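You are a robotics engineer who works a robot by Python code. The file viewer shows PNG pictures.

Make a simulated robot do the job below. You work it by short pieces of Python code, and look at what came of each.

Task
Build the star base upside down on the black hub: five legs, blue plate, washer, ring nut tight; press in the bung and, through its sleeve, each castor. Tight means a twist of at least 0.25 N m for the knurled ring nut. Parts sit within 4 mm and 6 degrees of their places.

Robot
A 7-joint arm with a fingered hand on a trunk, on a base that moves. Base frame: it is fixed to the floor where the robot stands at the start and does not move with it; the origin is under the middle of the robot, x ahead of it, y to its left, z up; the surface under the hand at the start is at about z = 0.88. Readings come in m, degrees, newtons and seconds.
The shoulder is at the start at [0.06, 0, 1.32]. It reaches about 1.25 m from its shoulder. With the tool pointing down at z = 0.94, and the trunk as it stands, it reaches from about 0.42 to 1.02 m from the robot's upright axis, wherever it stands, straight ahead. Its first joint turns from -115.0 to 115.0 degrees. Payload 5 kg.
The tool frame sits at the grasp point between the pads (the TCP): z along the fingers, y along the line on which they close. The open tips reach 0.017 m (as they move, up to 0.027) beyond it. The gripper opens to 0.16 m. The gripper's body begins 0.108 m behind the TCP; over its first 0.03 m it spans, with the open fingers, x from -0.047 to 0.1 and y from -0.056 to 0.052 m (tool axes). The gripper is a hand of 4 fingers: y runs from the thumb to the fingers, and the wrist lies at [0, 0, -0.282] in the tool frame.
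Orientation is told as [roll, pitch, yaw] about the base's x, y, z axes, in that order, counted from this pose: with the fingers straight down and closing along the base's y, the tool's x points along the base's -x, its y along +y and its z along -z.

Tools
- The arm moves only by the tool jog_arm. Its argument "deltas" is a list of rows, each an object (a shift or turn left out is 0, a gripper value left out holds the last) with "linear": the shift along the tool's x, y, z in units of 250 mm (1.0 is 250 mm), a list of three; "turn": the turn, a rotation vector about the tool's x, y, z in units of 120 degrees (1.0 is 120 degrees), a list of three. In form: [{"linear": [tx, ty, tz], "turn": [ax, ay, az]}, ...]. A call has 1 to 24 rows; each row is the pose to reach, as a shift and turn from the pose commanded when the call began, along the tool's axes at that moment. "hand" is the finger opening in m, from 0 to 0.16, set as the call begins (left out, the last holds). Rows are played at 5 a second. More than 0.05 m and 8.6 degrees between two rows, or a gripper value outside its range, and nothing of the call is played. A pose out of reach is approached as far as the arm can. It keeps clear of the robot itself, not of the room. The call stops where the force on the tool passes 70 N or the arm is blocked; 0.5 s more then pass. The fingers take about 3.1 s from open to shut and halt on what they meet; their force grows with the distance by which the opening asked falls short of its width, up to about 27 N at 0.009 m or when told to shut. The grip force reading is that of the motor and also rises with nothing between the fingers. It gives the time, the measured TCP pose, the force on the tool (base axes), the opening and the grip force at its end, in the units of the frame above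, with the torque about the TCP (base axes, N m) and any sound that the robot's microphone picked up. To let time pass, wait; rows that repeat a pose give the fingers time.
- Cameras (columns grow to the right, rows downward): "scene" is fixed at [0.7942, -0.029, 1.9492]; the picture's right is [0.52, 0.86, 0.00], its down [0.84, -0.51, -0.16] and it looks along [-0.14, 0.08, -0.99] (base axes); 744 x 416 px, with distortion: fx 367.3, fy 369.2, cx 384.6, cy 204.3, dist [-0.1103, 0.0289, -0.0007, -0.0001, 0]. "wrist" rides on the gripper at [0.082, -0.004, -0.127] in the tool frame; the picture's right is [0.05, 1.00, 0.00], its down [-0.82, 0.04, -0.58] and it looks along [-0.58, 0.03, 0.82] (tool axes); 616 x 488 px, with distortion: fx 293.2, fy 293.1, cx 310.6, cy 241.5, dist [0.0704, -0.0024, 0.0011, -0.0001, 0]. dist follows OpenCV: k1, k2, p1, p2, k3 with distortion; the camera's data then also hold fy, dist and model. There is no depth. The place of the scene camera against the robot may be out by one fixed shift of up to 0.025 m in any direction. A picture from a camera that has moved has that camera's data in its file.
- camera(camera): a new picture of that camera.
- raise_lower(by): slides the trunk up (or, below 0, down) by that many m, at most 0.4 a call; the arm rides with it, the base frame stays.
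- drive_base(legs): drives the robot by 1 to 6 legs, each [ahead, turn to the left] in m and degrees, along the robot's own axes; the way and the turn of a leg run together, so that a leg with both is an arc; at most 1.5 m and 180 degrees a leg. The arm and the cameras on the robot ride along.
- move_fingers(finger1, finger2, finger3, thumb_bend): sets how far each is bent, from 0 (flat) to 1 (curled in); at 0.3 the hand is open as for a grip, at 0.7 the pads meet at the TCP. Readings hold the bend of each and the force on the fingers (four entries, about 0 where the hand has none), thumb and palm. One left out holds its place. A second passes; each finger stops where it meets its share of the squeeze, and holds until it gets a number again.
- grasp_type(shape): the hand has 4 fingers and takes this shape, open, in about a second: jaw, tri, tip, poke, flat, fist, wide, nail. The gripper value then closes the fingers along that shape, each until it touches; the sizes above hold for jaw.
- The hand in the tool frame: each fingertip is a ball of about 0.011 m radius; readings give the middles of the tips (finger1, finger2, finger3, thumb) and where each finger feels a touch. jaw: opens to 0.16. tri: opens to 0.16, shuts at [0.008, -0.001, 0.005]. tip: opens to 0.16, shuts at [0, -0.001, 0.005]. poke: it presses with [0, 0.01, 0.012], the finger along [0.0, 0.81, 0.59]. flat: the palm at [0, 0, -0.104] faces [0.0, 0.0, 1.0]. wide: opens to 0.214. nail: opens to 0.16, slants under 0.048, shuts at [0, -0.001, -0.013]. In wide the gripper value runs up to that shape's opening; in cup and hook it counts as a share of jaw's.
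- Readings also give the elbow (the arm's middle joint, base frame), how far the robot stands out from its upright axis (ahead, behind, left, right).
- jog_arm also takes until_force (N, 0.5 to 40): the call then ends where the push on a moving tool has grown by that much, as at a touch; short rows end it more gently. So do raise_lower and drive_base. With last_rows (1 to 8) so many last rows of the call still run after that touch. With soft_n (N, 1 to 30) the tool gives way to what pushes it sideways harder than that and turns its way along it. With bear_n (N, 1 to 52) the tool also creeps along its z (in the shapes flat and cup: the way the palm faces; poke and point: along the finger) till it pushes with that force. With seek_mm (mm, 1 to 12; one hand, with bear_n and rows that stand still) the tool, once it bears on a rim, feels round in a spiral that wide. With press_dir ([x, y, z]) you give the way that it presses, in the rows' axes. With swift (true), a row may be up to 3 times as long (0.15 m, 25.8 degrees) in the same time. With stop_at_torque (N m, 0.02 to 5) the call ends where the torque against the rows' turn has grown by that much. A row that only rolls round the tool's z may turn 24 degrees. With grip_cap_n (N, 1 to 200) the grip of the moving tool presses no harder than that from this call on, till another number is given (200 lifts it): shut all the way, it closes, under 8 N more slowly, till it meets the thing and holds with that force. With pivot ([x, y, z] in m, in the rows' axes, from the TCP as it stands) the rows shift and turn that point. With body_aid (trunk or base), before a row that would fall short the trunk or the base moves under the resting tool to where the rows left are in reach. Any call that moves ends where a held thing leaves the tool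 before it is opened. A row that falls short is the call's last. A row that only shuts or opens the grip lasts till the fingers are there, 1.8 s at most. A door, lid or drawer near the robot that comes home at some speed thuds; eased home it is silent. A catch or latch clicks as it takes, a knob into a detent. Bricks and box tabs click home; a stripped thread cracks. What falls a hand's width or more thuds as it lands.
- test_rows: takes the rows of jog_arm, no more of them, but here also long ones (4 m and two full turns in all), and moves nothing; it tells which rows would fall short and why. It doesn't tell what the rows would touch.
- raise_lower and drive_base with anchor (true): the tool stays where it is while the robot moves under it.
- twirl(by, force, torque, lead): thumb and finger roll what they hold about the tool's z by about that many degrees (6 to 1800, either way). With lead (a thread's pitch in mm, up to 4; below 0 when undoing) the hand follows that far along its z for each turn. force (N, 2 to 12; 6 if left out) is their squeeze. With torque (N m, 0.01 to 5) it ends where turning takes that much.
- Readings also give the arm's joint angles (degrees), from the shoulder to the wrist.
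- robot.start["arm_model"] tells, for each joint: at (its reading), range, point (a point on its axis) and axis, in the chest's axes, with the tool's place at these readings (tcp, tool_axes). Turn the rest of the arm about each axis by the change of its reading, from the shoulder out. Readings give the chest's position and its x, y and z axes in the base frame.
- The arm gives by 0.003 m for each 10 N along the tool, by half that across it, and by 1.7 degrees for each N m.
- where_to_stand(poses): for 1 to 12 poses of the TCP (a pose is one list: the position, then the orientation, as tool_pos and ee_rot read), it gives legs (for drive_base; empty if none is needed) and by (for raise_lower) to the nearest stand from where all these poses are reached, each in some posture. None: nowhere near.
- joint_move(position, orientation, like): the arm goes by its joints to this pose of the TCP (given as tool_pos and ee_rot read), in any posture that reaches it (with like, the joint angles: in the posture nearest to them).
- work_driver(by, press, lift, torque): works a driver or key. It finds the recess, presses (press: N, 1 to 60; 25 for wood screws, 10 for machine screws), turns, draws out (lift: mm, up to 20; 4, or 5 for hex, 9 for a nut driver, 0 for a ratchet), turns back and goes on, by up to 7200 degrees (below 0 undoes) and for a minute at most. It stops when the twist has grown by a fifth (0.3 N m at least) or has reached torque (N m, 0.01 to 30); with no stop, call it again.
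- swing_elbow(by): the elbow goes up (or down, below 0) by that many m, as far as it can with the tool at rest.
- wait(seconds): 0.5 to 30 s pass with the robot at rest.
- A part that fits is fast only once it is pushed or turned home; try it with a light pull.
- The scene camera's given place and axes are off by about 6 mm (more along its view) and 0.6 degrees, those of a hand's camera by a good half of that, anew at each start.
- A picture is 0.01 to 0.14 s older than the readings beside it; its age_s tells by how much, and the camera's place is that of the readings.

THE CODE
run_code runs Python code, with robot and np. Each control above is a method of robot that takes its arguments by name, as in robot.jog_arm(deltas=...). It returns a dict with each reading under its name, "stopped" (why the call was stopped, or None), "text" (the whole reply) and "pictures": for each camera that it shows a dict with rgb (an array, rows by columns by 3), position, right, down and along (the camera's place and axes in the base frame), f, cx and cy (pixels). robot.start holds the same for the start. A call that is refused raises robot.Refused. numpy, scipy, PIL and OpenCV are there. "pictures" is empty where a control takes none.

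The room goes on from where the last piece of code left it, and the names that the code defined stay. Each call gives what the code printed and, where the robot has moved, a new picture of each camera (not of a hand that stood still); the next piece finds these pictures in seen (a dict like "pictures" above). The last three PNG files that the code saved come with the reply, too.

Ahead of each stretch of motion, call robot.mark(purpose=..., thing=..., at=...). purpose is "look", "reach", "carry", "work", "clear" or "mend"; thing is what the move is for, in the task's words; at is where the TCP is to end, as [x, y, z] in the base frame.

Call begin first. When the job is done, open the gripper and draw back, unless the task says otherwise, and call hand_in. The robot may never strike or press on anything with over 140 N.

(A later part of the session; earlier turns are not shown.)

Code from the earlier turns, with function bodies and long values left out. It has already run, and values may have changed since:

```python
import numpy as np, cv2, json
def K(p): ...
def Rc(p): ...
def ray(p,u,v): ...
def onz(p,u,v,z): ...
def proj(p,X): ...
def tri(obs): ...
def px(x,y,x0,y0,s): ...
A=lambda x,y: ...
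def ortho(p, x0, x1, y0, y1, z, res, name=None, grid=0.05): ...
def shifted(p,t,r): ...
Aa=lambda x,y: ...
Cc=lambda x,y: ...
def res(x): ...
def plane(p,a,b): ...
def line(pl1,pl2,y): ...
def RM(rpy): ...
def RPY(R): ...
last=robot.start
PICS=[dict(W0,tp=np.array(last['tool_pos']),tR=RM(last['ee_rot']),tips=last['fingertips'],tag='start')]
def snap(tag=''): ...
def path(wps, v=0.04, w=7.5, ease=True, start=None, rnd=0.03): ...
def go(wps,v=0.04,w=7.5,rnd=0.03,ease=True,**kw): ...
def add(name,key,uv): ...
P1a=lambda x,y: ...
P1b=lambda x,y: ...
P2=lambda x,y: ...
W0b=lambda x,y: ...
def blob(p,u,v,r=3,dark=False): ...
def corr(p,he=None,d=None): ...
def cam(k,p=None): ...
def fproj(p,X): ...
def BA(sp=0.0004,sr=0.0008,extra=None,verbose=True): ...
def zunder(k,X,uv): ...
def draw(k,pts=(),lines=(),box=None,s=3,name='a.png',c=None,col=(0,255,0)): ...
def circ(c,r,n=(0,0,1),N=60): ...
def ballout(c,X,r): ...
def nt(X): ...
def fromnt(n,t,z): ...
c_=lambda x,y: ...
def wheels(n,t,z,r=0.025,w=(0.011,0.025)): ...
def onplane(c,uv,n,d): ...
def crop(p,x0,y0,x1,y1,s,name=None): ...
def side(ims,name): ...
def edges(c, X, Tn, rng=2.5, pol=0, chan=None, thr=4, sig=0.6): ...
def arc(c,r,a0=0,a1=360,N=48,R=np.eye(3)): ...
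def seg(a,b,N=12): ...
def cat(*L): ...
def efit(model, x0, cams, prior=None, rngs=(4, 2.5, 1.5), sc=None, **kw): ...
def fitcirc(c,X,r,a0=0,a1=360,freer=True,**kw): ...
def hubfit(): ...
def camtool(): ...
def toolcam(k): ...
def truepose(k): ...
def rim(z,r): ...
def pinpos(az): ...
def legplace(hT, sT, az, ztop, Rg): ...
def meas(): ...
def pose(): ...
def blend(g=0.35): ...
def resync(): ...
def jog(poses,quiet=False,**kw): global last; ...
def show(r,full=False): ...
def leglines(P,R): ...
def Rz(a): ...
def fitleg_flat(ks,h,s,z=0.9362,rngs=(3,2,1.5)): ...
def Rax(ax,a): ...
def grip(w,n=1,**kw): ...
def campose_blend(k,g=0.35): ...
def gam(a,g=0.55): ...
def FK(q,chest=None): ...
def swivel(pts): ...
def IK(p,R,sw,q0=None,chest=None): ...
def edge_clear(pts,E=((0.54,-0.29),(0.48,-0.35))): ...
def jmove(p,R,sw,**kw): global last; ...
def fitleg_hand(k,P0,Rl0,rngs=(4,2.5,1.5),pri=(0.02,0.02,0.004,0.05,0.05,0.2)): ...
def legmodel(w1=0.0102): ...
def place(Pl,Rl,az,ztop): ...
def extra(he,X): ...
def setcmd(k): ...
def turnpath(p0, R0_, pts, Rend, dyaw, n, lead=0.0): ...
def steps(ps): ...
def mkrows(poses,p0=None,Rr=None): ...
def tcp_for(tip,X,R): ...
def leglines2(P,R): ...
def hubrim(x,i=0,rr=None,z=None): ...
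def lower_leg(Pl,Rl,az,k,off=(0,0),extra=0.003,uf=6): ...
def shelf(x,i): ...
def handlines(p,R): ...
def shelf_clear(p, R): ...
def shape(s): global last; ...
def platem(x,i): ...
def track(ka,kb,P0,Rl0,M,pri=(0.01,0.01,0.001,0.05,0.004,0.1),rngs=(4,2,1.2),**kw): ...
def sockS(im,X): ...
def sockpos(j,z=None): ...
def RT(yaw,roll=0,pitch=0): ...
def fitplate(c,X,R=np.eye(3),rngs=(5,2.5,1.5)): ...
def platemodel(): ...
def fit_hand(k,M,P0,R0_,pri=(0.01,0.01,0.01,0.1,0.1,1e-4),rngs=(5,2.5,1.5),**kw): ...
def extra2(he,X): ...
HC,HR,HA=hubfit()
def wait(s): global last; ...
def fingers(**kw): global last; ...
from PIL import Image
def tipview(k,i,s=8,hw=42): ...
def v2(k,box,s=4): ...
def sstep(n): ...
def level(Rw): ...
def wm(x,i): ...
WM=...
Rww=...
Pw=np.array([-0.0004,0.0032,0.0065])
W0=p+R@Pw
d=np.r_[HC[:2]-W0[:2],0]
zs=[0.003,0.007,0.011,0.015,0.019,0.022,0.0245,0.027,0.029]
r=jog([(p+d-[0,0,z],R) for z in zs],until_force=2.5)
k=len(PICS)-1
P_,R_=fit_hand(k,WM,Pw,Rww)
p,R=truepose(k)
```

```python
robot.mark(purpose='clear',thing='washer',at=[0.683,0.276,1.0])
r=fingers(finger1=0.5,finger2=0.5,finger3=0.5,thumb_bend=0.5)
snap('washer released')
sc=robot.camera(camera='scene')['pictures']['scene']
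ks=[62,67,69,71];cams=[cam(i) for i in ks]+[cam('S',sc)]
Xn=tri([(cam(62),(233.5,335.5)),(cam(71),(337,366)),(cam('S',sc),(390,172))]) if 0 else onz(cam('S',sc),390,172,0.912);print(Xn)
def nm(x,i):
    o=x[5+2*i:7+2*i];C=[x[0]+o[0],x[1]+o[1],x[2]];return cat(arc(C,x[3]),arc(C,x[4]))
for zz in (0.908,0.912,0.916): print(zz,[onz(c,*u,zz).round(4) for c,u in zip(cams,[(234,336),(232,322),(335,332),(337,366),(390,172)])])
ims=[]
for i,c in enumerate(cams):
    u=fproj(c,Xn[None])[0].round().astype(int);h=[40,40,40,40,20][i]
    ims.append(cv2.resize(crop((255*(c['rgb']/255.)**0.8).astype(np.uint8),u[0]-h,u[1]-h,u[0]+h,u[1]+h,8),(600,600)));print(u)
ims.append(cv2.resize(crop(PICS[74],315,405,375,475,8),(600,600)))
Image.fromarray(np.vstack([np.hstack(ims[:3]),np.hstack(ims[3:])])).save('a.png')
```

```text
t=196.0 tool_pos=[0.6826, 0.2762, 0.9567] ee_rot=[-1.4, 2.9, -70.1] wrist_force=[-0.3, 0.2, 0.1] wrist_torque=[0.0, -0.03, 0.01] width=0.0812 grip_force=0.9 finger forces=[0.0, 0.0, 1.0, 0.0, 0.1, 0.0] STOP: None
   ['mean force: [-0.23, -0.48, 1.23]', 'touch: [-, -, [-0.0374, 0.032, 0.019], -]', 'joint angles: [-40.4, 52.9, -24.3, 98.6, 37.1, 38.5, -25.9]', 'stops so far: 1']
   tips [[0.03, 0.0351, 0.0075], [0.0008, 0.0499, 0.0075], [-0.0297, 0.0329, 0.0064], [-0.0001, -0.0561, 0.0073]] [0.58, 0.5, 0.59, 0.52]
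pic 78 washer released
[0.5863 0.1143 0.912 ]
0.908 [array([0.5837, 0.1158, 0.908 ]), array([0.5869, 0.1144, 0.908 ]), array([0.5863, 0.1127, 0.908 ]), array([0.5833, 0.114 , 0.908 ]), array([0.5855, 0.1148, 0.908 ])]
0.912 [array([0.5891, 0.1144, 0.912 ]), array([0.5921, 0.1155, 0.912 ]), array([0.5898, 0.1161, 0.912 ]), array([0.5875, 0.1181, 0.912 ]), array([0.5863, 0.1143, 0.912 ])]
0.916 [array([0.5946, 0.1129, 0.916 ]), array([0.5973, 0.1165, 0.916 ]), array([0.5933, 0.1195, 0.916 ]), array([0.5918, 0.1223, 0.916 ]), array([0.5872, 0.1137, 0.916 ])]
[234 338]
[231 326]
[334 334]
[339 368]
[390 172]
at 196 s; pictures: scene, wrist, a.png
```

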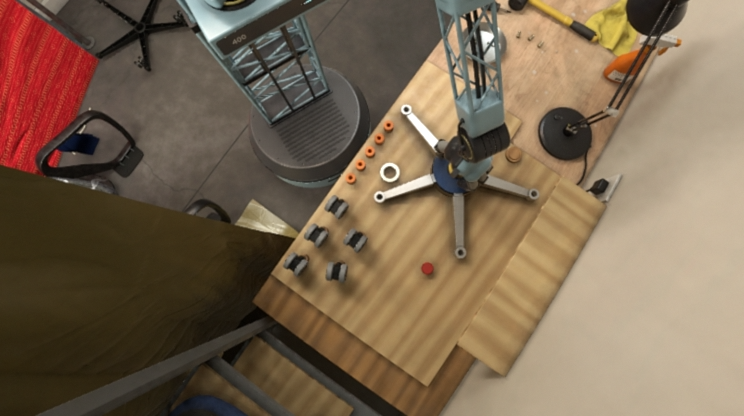

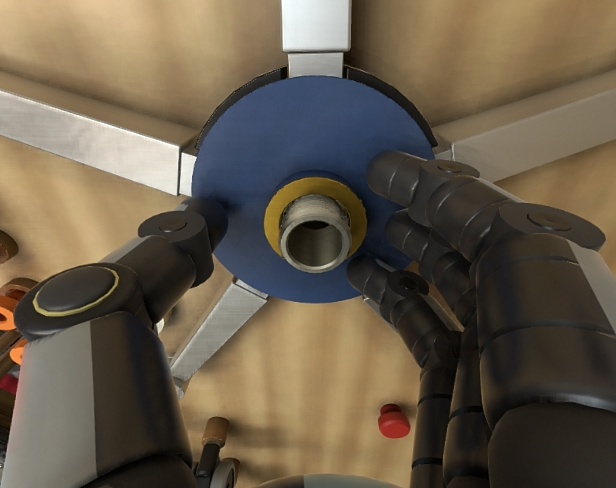

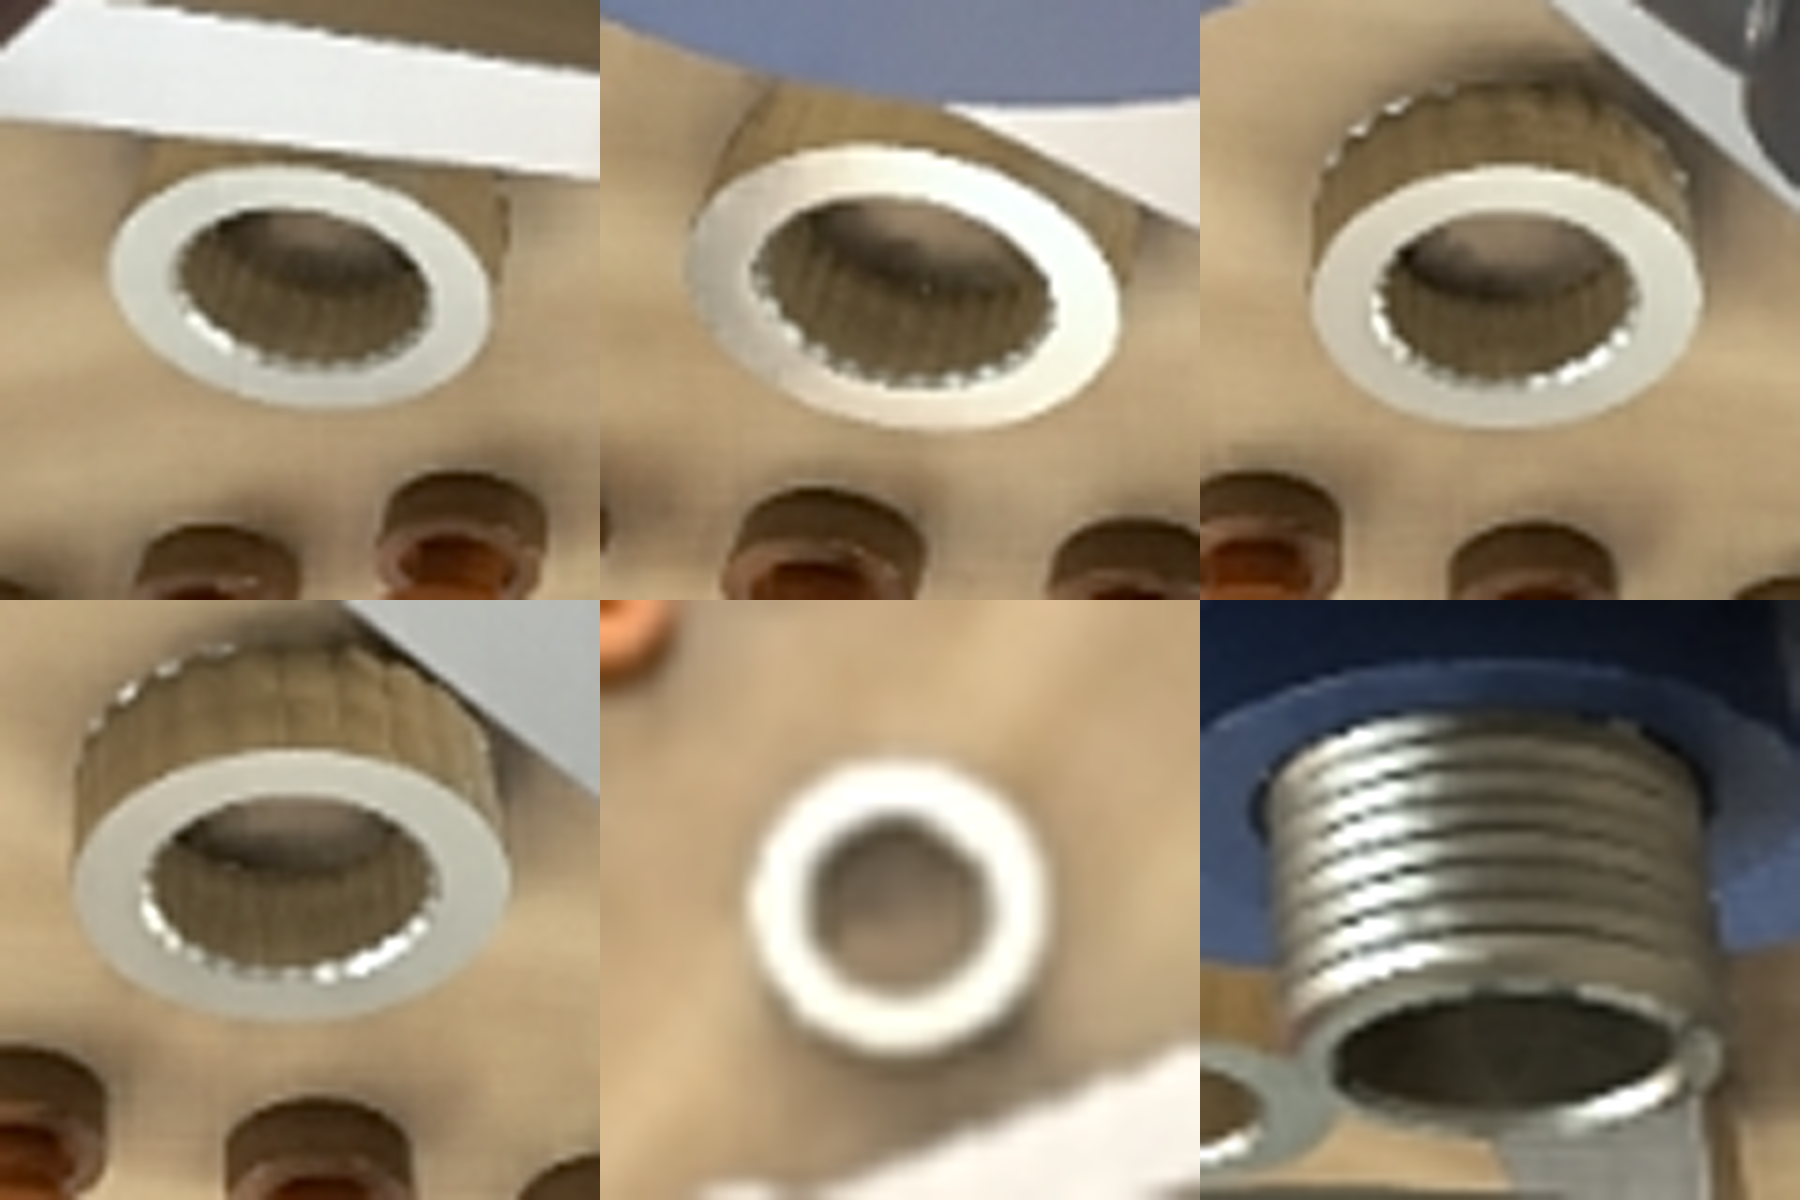

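```python
x,e,n=efit(nm,np.r_[0.5855,0.1146,0.9095,0.029,0.018,np.zeros(10)],cams,prior=[.1]*5+[0.0015]*10,rngs=(3,2,1.5,1.2));print(x.round(4),e,n)
NT=np.r_[x[:3]];nr=x[3:5]
setcmd(78);p,R=pose();Rn=RT(363)
robot.mark(purpose='reach',thing='ring nut',at=[float(NT[0]),float(NT[1]),0.912])
ps=path([(p+[0,0,0.048],Rz(5)@R),(np.r_[NT[:2]+[0.012,0.02],0.995],RT(356)),(np.r_[NT[:2],0.962],Rn)],v=0.03,w=7,rnd=0.025);print(len(ps),steps(ps))
for q,_ in ps: print(q.round(3),end='')
r=jog(ps,grip_cap_n=16)
if not r['stopped']:
    r=shape('jaw')
    snap('over nut');k=len(PICS)-1
    c=cam(k);x,e,n=efit(lambda x,i:cat(arc([x[0],x[1],NT[2]],x[2]),arc([x[0],x[1],NT[2]],x[3])),[NT[0],NT[1],nr[0],nr[1]],[c],rngs=(5,2.5,1.5));print(x,e,n)
    draw(k,lines=[arc([x[0],x[1],NT[2]],x[2])[0],arc([x[0],x[1],NT[2]],x[3])[0],arc([x[0],x[1],0.8925],x[3])[0]],box=(230,110,390,250),s=7)
```

```text
[ 0.5845  0.1138  0.9093  0.0277  0.0188  0.      0.0017 -0.0003 -0.0001  0.0003 -0.0014 -0.0001  0.0009  0.0001 -0.0003] 0.14261034207188403 [89, 90, 86, 77, 96]
13 (np.float64(0.025030096758198197), np.float64(7.170014272090148))
[0.681 0.276 0.971][0.68  0.275 0.996][0.674 0.264 1.005][0.664 0.248 1.004][0.654 0.231 1.003][0.645 0.215 1.001][0.635 0.199 1.   ][0.625 0.182 0.999][0.615 0.166 0.997][0.606 0.15  0.996][0.596 0.134 0.992][0.588 0.12  0.973][0.584 0.114 0.962]t=199.1 tool_pos=[0.587, 0.1144, 0.9607] ee_rot=[0.4, -0.2, 3.2] wrist_force=[-0.3, -0.7, 0.5] wrist_torque=[0.06, 0.02, -0.04] width=0.0933 grip_force=0.1 finger forces=[0.0, 0.1, 0.1, 0.0, 0.1, 0.1] STOP: None
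   ['joint angles: [-17.2, 41.1, -5.9, 121.9, 13.9, 17.4, -93.7]', "joints allow a turn about the tool's z of: [310.0, -150.0]", 'stops so far: 1']
   err mm [ 2.5  0.6 -1.3]
t=200.0 tool_pos=[0.5847, 0.1139, 0.9604] ee_rot=[0.4, -0.1, 3.0] wrist_force=[-0.3, 0.4, -0.6] wrist_torque=[0.05, -0.02, 0.02] width=0.1585 grip_force=0.1 finger forces=[0.0, 0.1, 0.0, 0.0, 0.0, 0.1] STOP: None
   ['joint angles: [-17.2, 41.1, -5.9, 121.9, 13.9, 17.4, -93.6]', 'stops so far: 1']
   tips [[0.0303, 0.0876, 0.0065], [-0.0002, 0.0871, 0.0069], [-0.03, 0.088, 0.0074], [0.0002, -0.0907, 0.0048]] [0.31, 0.31, 0.31, 0.31]
pic 79 over nut
[0.584  0.1147 0.0276 0.0176] 0.24253042981662645 [95]
at 200 s; pictures: scene, wrist, a.png
```

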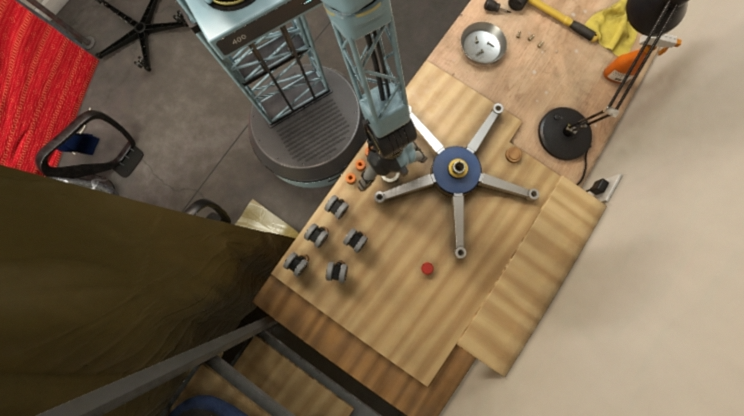

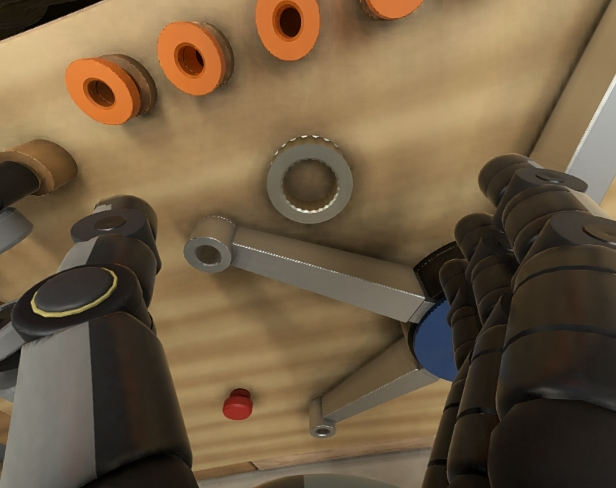

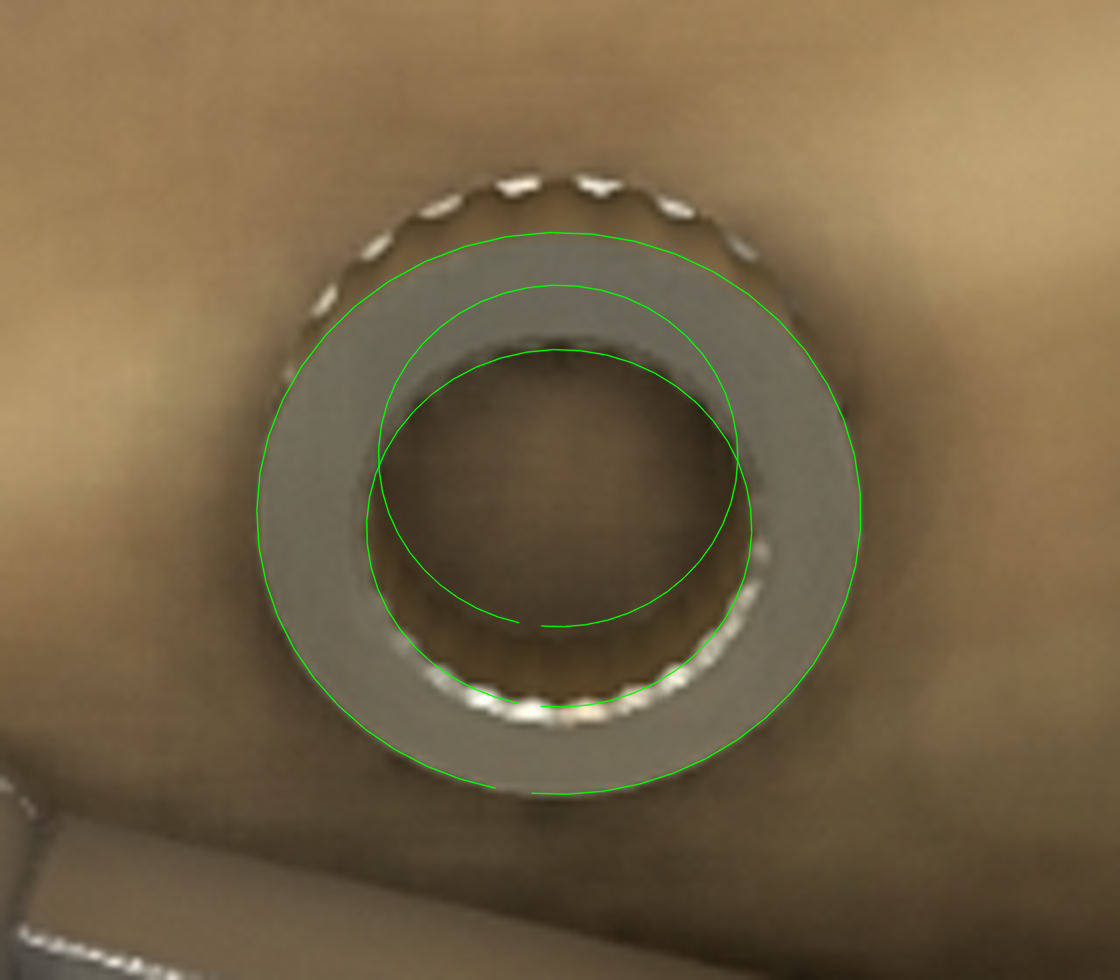

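```python
NT=np.array([x[0],x[1],0.9088]);setcmd(79);p,R=pose()
pe=np.r_[NT[:2],0.9125]-Rn@np.array([0,-0.001,0])
ps=[(p+(pe-p)*a,Rn) for a in sstep(9)]
r=jog(ps,hand=0.072);print(r['fingertips'])
if not r['stopped']:
    r=grip(0.0,2,grip_cap_n=18)
    snap('nut gripped');k=len(PICS)-1
    NM=cat(arc([0,0,0],0.0277),arc([0,0,0],0.0188))
    Pn,Rnn=fit_hand(k,NM,np.array([0,0,0.004]),Rn.T);Pn,Rnn=fit_hand(k,NM,Pn,Rnn,rngs=(2,1.5))
```

```text
t=202.3 tool_pos=[0.5848, 0.1149, 0.9128] ee_rot=[-0.2, 0.2, 3.0] wrist_force=[0.0, 0.1, -0.2] wrist_torque=[0.0, 0.02, 0.03] width=0.0733 grip_force=0.3 finger forces=[0.0, 0.1, 0.0, 0.1, 0.1, 0.0] STOP: None
   ['joint angles: [-16.4, 46.6, -4.6, 120.5, 13.7, 13.5, -93.1]', "joints allow a turn about the tool's z of: [320.0, -150.0]", 'stops so far: 1']
   err mm [ 0.8 -0.8  0.3]
[[0.0302, 0.0459, 0.006], [0.0006, 0.0463, 0.0061], [-0.0304, 0.0461, 0.0061], [-0.0005, -0.0503, 0.004]]
t=203.8 tool_pos=[0.5849, 0.1149, 0.913] ee_rot=[-0.2, 0.2, 3.0] wrist_force=[0.9, 0.4, 0.8] wrist_torque=[-0.02, 0.02, -0.02] width=0.0471 grip_force=0.1 finger forces=[0.0, 0.5, 0.0, 0.0, 0.3, 0.0] STOP: None
   ['mean force: [-0.22, -0.14, 0.19]', 'touch: [-, [-0.0021, 0.0258, 0.0071], -, [0.0024, -0.0282, 0.0052]]', 'joint angles: [-16.4, 46.6, -4.5, 120.5, 13.7, 13.5, -93.1]', "joints allow a turn about the tool's z of: [320.0, -150.0]", 'stops so far: 1']
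   err mm [ 0.6 -0.5  0.4]
   tips [[0.03, 0.0252, 0.0056], [-0.0002, 0.0365, 0.0072], [-0.0292, 0.0257, 0.0061], [-0.0009, -0.0408, 0.004]]
pic 80 nut gripped
inhand [-0.1 -0.5  3.7] d [-0.1 -0.5 -0.3] [-0.27  0.31  0.  ] 0.27 [73]
inhand [-0.1 -0.5  3.6] d [ 0.1 -0.  -0.1] [-0.01  0.06  0.  ] 0.31 [74]
at 204 s; pictures: scene, wrist
```

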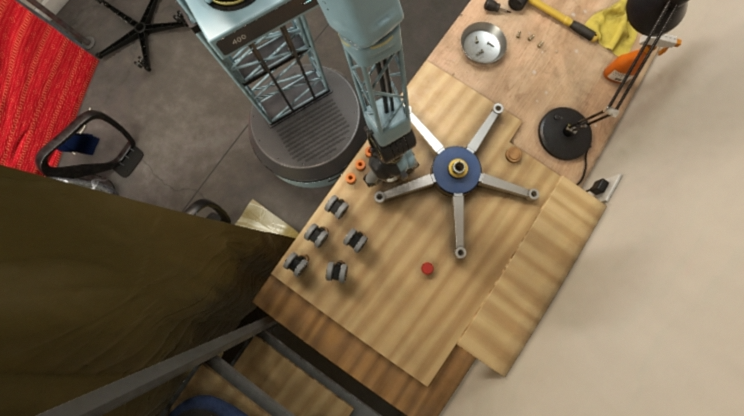

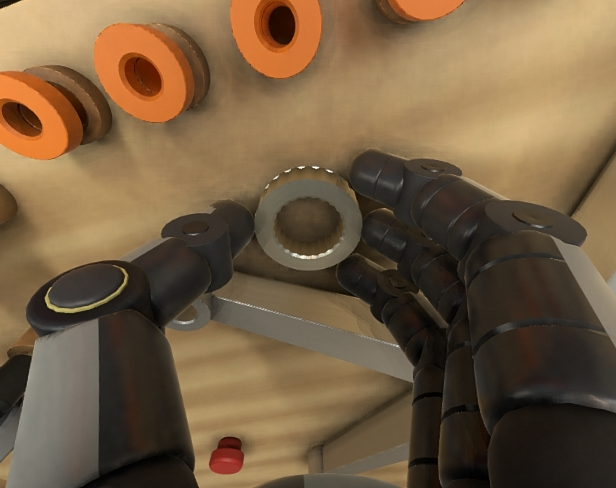

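```python
r=wait(1.0)
snap('nut gripped2');k=len(PICS)-1
Pn,Rnn=fit_hand(k,NM,Pn,Rnn);Pn,Rnn=fit_hand(k,NM,Pn,Rnn,rngs=(2,1.5))
```

```text
t=204.8 tool_pos=[0.5849, 0.1146, 0.9126] ee_rot=[-0.2, 0.2, 3.0] wrist_force=[-0.4, -0.6, 0.9] wrist_torque=[0.02, 0.05, 0.0] width=0.0404 grip_force=17.8 finger forces=[3.7, 5.5, 5.2, 0.0, 13.9, 0.0] STOP: None
   ['mean force: [-0.04, 0.18, 0.26]', 'touch: [[0.0219, 0.0142, 0.0045], [-0.0015, 0.0258, 0.0057], [-0.024, 0.0132, 0.006], [0.0023, -0.0289, 0.0043]]', 'joint angles: [-16.4, 46.6, -4.5, 120.5, 13.7, 13.5, -93.1]', 'stops so far: 1']
   tips [[0.0298, 0.0173, 0.0052], [-0.0004, 0.0351, 0.0058], [-0.0303, 0.0194, 0.0054], [0.0006, -0.0379, 0.0044]]
pic 81 nut gripped2
inhand [-5.5 -0.2 12.6] d [-5.4  0.4  9. ] [-0.41 -6.98 -0.  ] 0.39 [66]
inhand [-5.4 -0.2 12.5] d [ 0.1 -0.  -0.2] [-0.42  0.06 -0.  ] 0.34 [67]
at 205 s; pictures: scene, wrist
```

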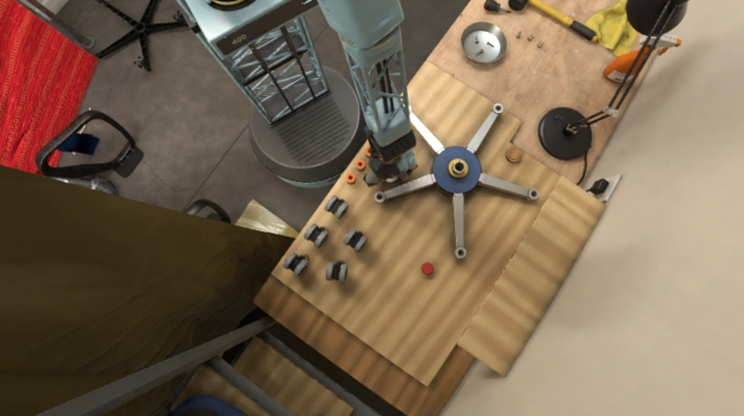

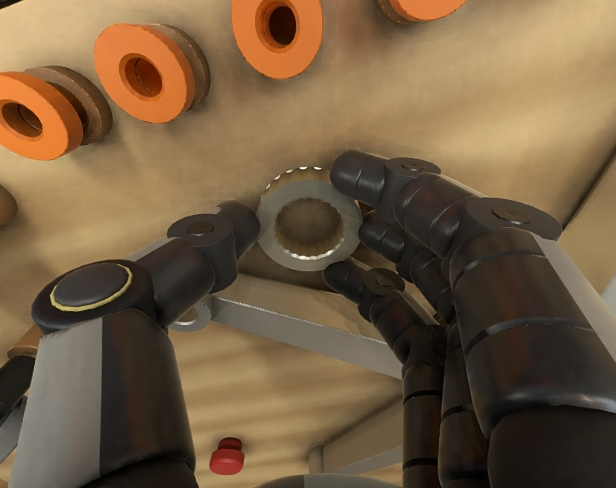

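```python
Pn=np.array([-0.0001,-0.0003,0.0037]);setcmd(81);p,R=pose();Re=RT(455)
pe=np.r_[HC[:2],0.9678+0.005+0.0163]-Re@Pn
ps=turnpath(p,R,[p+[0,0,0.05],np.array([0.615,0.165,0.995]),pe+[-0.01,-0.016,0.009],pe],Re,92,16,lead=0.12);print(steps(ps))
for q,Rq_ in ps: print(q.round(3),round(RPY(Rq_)[2]),end='')
robot.mark(purpose='carry',thing='ring nut',at=[float(a) for a in pe])
r=jog(ps);print(r['fingertips'])
snap('nut over tube');k=len(PICS)-1
if not r['stopped']:
    P_,R_=fit_hand(k,NM,Pn,Re.T,pri=(0.002,0.002,0.001,0.02,0.02,1e-4),rngs=(3,2,1.5));p,R=truepose(k);print('world',p+R@P_,(R@R_)[:,2],p+R@Pn)
    draw(k,lines=[arc([HC[0],HC[1],0.9678],0.0155)[0],arc([HC[0],HC[1],0.9678],0.0130)[0],arc([HC[0],HC[1],0.9365],0.0675)[0],p+(Pn+arc([0,0,0],0.0277)[0])@R.T],box=(190,50,430,300),s=5,c=dict(cam(k),rgb=(255*(PICS[k]['rgb']/255.)**0.7).astype(np.uint8)));
```

```text
(np.float64(0.017891493003187785), np.float64(7.257318108105234))
[0.584 0.114 0.921] 3[0.584 0.114 0.935] 3[0.585 0.116 0.949] 6[0.588 0.122 0.963] 14[0.595 0.132 0.974] 21[0.603 0.145 0.982] 28[0.61  0.157 0.989] 35[0.619 0.171 0.994] 43[0.628 0.186 0.996] 50[0.636 0.2   0.997] 57[0.645 0.215 0.999] 65[0.655 0.23  1.   ] 72[0.664 0.245 1.   ] 79[0.673 0.26  0.998] 86[0.679 0.269 0.995] 92[0.683 0.276 0.993] 95t=208.4 tool_pos=[0.6843, 0.278, 0.9932] ee_rot=[-0.1, -0.2, 95.2] wrist_force=[-0.1, -0.1, -1.8] wrist_torque=[-0.01, 0.0, 0.02] width=0.0393 grip_force=17.6 finger forces=[4.0, 6.0, 6.0, 0.0, 14.4, 0.1] STOP: None
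   ['touch: [[0.0213, 0.0139, 0.0058], [-0.0006, 0.0249, 0.0059], [-0.0242, 0.0136, 0.0064], [0.0006, -0.0294, 0.0042]]', 'joint angles: [-13.8, 47.4, 13.7, 99.9, -17.4, 34.6, -147.4]', "joints allow a turn about the tool's z of: [360.0, -60.0]", 'stops so far: 1']
   err mm [1.5 2.3 0.4]
[[0.0304, 0.0162, 0.0054], [-0.0004, 0.0351, 0.0058], [-0.0303, 0.0194, 0.0054], [0.0006, -0.0379, 0.0044]]
pic 82 nut over tube
inhand [-0.4 -0.2  3.5] d [-0.3  0.1 -0.2] [0.41 0.04 0.  ] 0.37 [65]
world [0.6846 0.2797 0.9884] [-0.0017 -0.0107  0.9999] [0.6847 0.2793 0.9882]
at 208 s; pictures: scene, wrist, a.png
```

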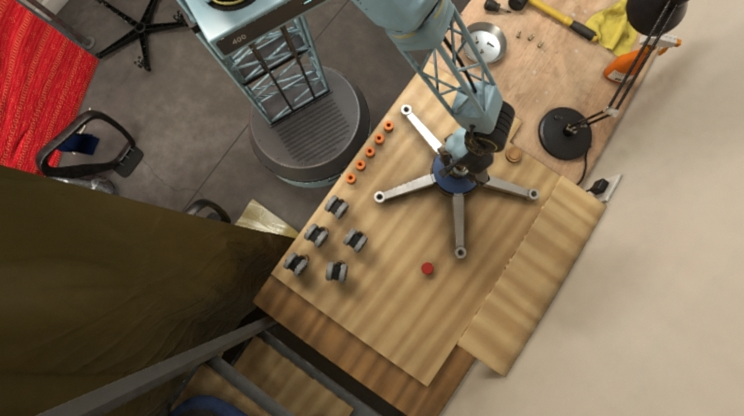

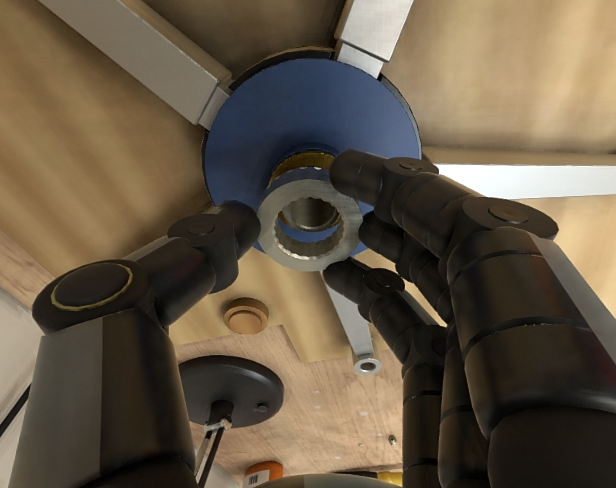

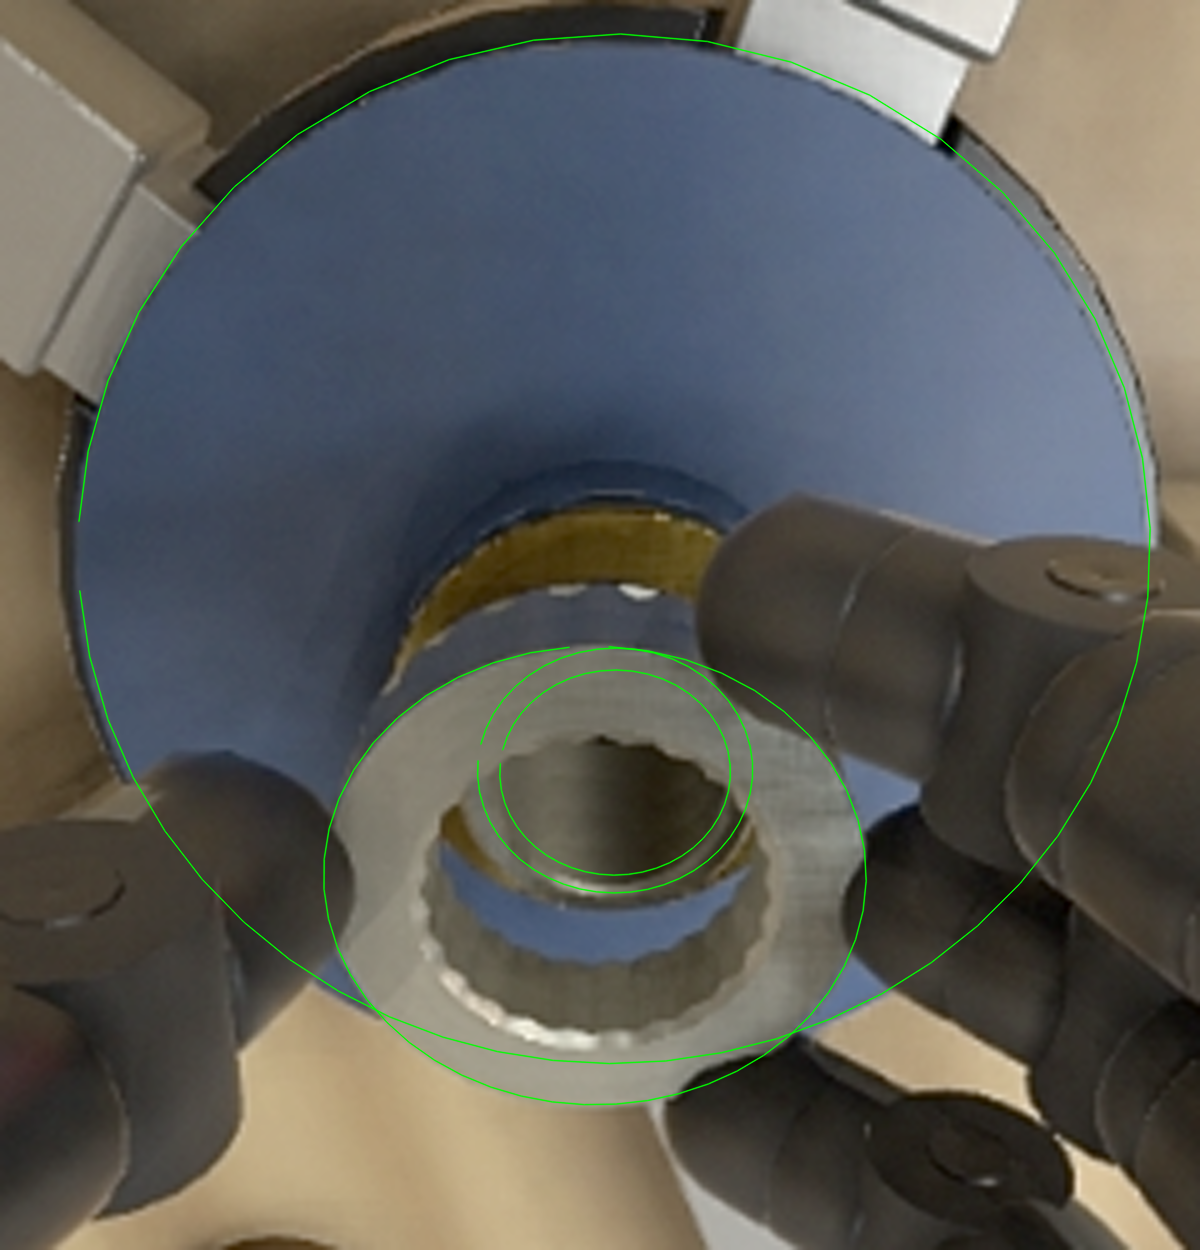

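```python
def hubfit(k,tube=True):
    c=cam(k);p,R=truepose(k);az=np.degrees(np.arctan2(R[1,0],R[0,0]))
    def m(x,i):
        L=[arc([x[0],x[1],0.9365+x[2]],0.0675,az-115,az+60,N=60)]
        if tube: L+=[arc([x[0],x[1],0.9678+x[2]],0.0158,az+110,az+250,N=20)]
        return cat(*L)
    x,e,n=efit(m,[HC[0],HC[1],0],[c],prior=[.1,.1,0.002],rngs=(4,2.5,1.5));return x,e,n
x,e,n=hubfit(82);print(x,e,n);print(hubfit(82,False));print(hubfit(78),hubfit(71,False),hubfit(76))
p,R=truepose(82);print(p+R@Pn,R.T@(np.r_[x[:2],0.9678+x[2]]-p)-Pn)
C=np.r_[x[:2],0.9678+x[2]]
draw(82,lines=[arc(C,0.0158)[0],arc(C,0.0130)[0],arc(C-[0,0,0.0313],0.0675)[0],arc(C-[0,0,0.016],0.027)[0]],box=(190,50,430,300),s=5,c=dict(cam(82),rgb=(255*(PICS[82]['rgb']/255.)**0.7).astype(np.uint8)));
```

```text
[ 0.6832  0.2765 -0.0005] 0.24663470598137263 [63]
(array([0.683 , 0.2764, 0.003 ]), 0.2860293250570022, [42])
(array([0.683 , 0.2763, 0.0013]), 0.27798233425592295, [66]) (array([0.6829, 0.2758, 0.0003]), 0.19588800688407226, [51]) (array([0.6825, 0.2763, 0.0002]), 0.12592519771816324, [52])
[0.6847 0.2793 0.9882] [0.0028 0.0019 0.0209]
at 208 s; pictures: a.png
```

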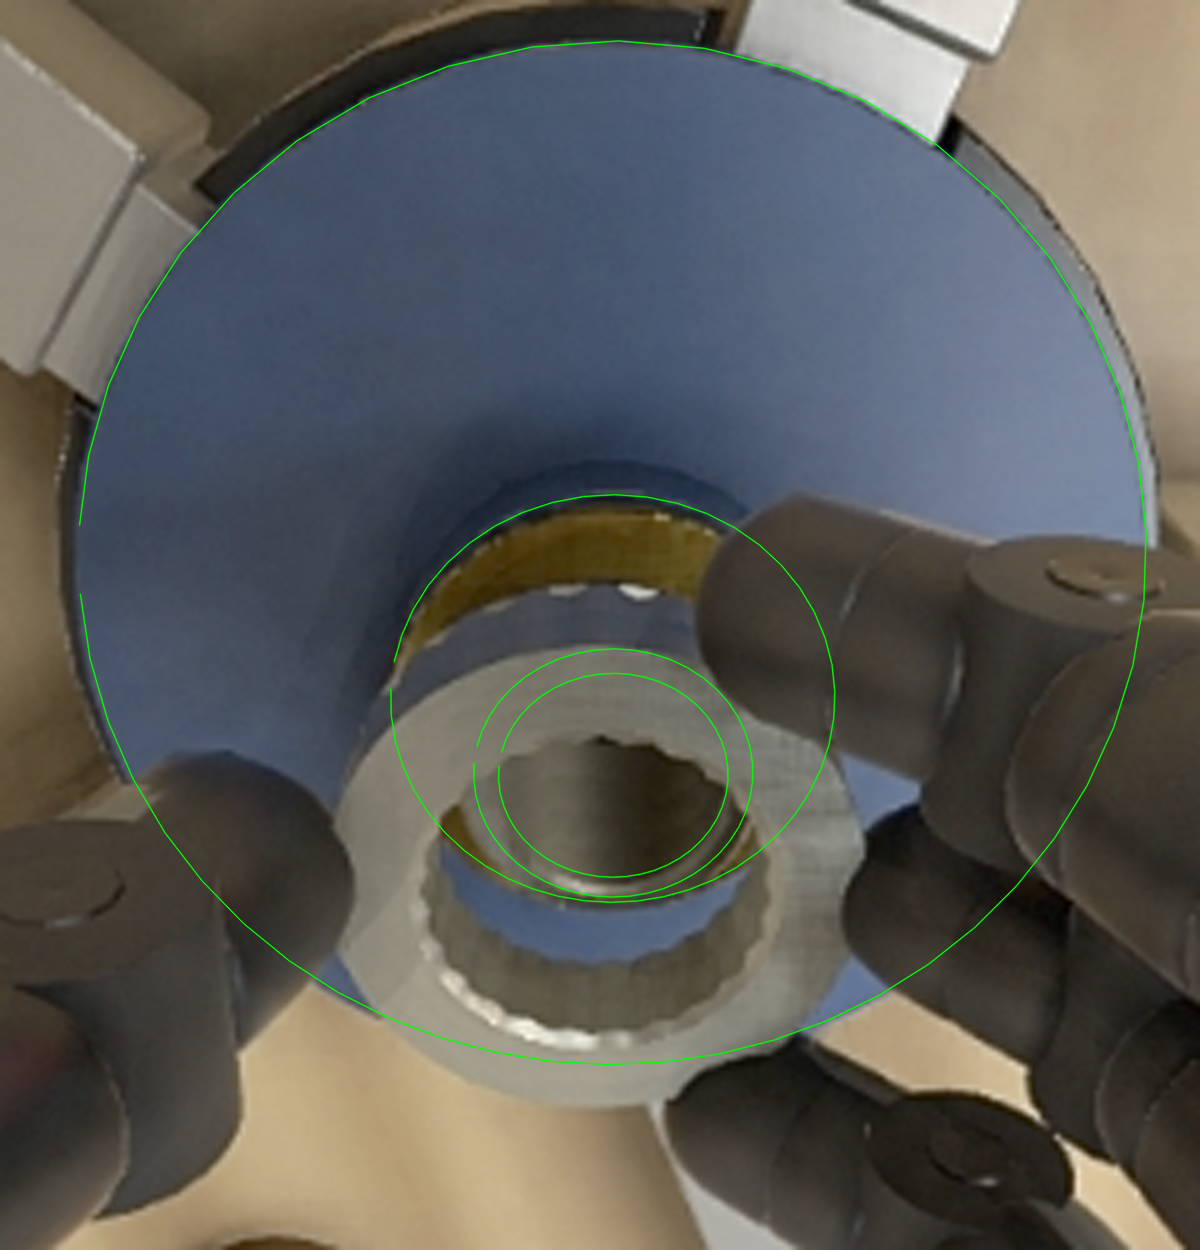

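```python
setcmd(82);p,R=pose();d=R@np.array([0.0022,0.0015,0]);d[2]=0;Re=RT(455)
zs=[0.0015,0.004,0.006,0.008,0.010,0.012,0.014,0.016,0.018,0.020]
robot.mark(purpose='carry',thing='ring nut',at=[float(a) for a in p+d-[0,0,0.009]])
r=jog([(p+d-[0,0,z],Re) for z in zs],until_force=4);print(r['fingertips'])
snap('nut on tube');k=len(PICS)-1
P_,R_=fit_hand(k,NM,Pn,Re.T,pri=(0.002,0.002,0.001,0.02,0.02,1e-4),rngs=(3,2,1.5));p,R=truepose(k);print('world',p+R@P_,(R@R_)[:,2],p+R@Pn);x,e,n=hubfit(k);print(x,e,n)
C=np.r_[x[:2],0.9678+x[2]]
draw(k,lines=[arc(C,0.0158)[0],p+(Pn+arc([0,0,0],0.0277)[0])@R.T],box=(235,150,395,290),s=8,c=dict(cam(k),rgb=(255*(PICS[k]['rgb']/255.)**0.7).astype(np.uint8)));
```

```text
t=210.4 tool_pos=[0.6832, 0.2761, 0.9805] ee_rot=[0.2, 0.2, 95.1] wrist_force=[0.7, 2.3, -1.2] wrist_torque=[-0.06, 0.01, 0.02] width=0.0393 grip_force=17.9 finger forces=[3.6, 6.3, 6.9, 0.1, 15.5, 0.1] STOP: stopped in row 7: the force on the tool changed by as much as was asked; the commanded pose now lies on the row's line, as far along as the tool got
   ['touch: [[0.0218, 0.0129, 0.0062], [-0.0005, 0.0262, 0.0056], [-0.0238, 0.0132, 0.0062], [0.0012, -0.0287, 0.0053]]', 'joint angles: [-14.1, 48.3, 13.3, 99.8, -17.9, 34.2, -147.0]', "joints allow a turn about the tool's z of: [360.0, -60.0]", 'stops so far: 1', "stopped in row 7: the force on the tool changed by as much as was asked; the commanded pose now lies on the row's line, as far along as the tool got"]
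   err mm [ 0.1 -0.8  8.6]
[[0.0304, 0.0162, 0.0054], [-0.0007, 0.0345, 0.0061], [-0.0301, 0.0183, 0.0057], [0.0006, -0.0379, 0.0044]]
pic 83 nut on tube
inhand [-0.5 -0.3  3.7] d [-0.4 -0.  -0. ] [-0.18 -0.02 -0.  ] 0.26 [58]
world [0.6837 0.2766 0.9776] [0.0017 0.006  1.    ] [0.6837 0.2762 0.9775]
[ 0.684   0.2757 -0.0033] 0.27380036591476037 [56]
at 210 s; pictures: scene, wrist, a.png
```

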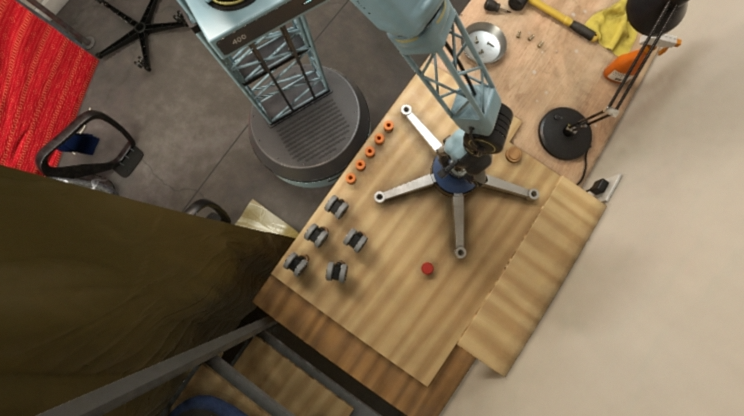

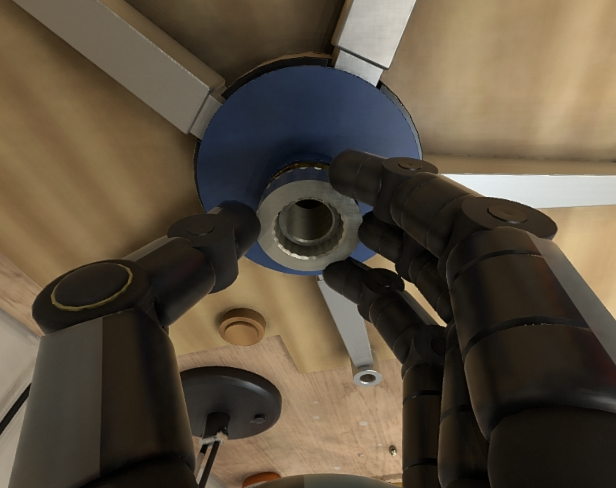

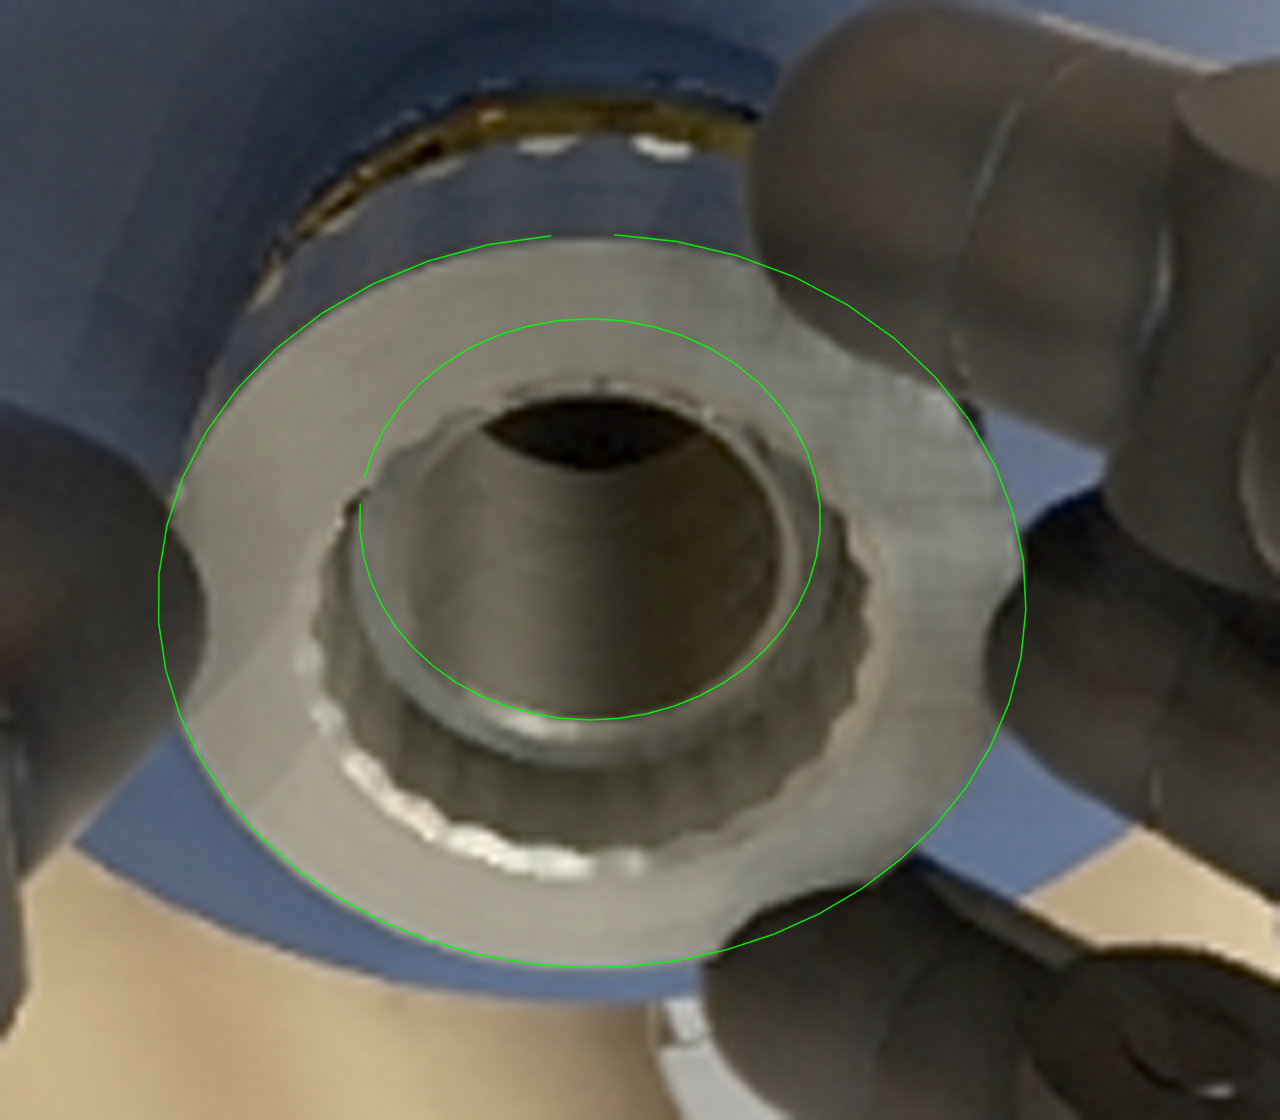

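```python
def roll(angs,lead=0.0,**kw):
    global last
    rows=[{'linear':[0,0,float(lead*a/360/0.25)],'turn':[0,0,float(a/120)]} for a in angs]
    y0=last['ee_rot'][2];r=robot.jog_arm(deltas=rows,**kw);last=r;resync();show(r);print('   tips',r['fingertips']);return r
def ramp(tot,v=21,first=(7,14)):
    s=np.sign(tot);tot=abs(tot);f=list(first);e=[14,7]
    n=int(np.ceil((tot-sum(f)-sum(e))/v));return s*np.cumsum(f+[(tot-sum(f)-sum(e))/n]*n+e)
A=ramp(335,21,(6,10,14));print(A)
print(robot.test_rows(deltas=[{'turn':[0,0,float(a/120)]} for a in A])['text'])
robot.mark(purpose='work',thing='ring nut',at=[0.683,0.276,0.978])
r=roll(A,bear_n=3,stop_at_torque=0.3,pivot=[0,-0.001,0])
snap('nut stroke1');k=len(PICS)-1
crop((255*(PICS[k]['rgb']/255.)**0.7).astype(np.uint8),235,150,395,290,8,'a.png');
```

```text
[  6.      16.      30.      50.2857  70.5714  90.8571 111.1429 131.4286 151.7143 172.     192.2857 212.5714 232.8571 253.1429 273.4286 293.7143
 314.     328.     335.    ]
every row is in reach
fingertips at the last pose, as now bent (base frame): [[0.683, 0.241, 0.976], [0.654, 0.258, 0.976], [0.653, 0.292, 0.976], [0.716, 0.294, 0.978]]
t=216.7 tool_pos=[0.6848, 0.2752, 0.9801] ee_rot=[0.0, 0.0, 119.7] wrist_force=[0.7, 4.8, 0.7] wrist_torque=[0.01, -0.02, 0.02] width=0.0388 grip_force=18.5 finger forces=[4.7, 6.2, 8.0, 0.1, 17.2, 0.0] STOP: None
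   ['touch: [[0.0234, 0.0123, 0.006], [-0.001, 0.0266, 0.0059], [-0.0238, 0.0138, 0.0058], [0.0011, -0.0291, 0.0049]]', 'joint angles: [-59.1, 61.9, -51.3, 99.9, 61.8, 51.4, 129.7]', "joints allow a turn about the tool's z of: [50.0, -360.0]", 'stops so far: 1']
   tips [[0.0306, 0.0163, 0.0062], [-0.0007, 0.0345, 0.0061], [-0.0301, 0.0183, 0.0057], [0.0006, -0.0379, 0.0044]]
pic 84 nut stroke1
at 217 s; pictures: scene, wrist, a.png
```

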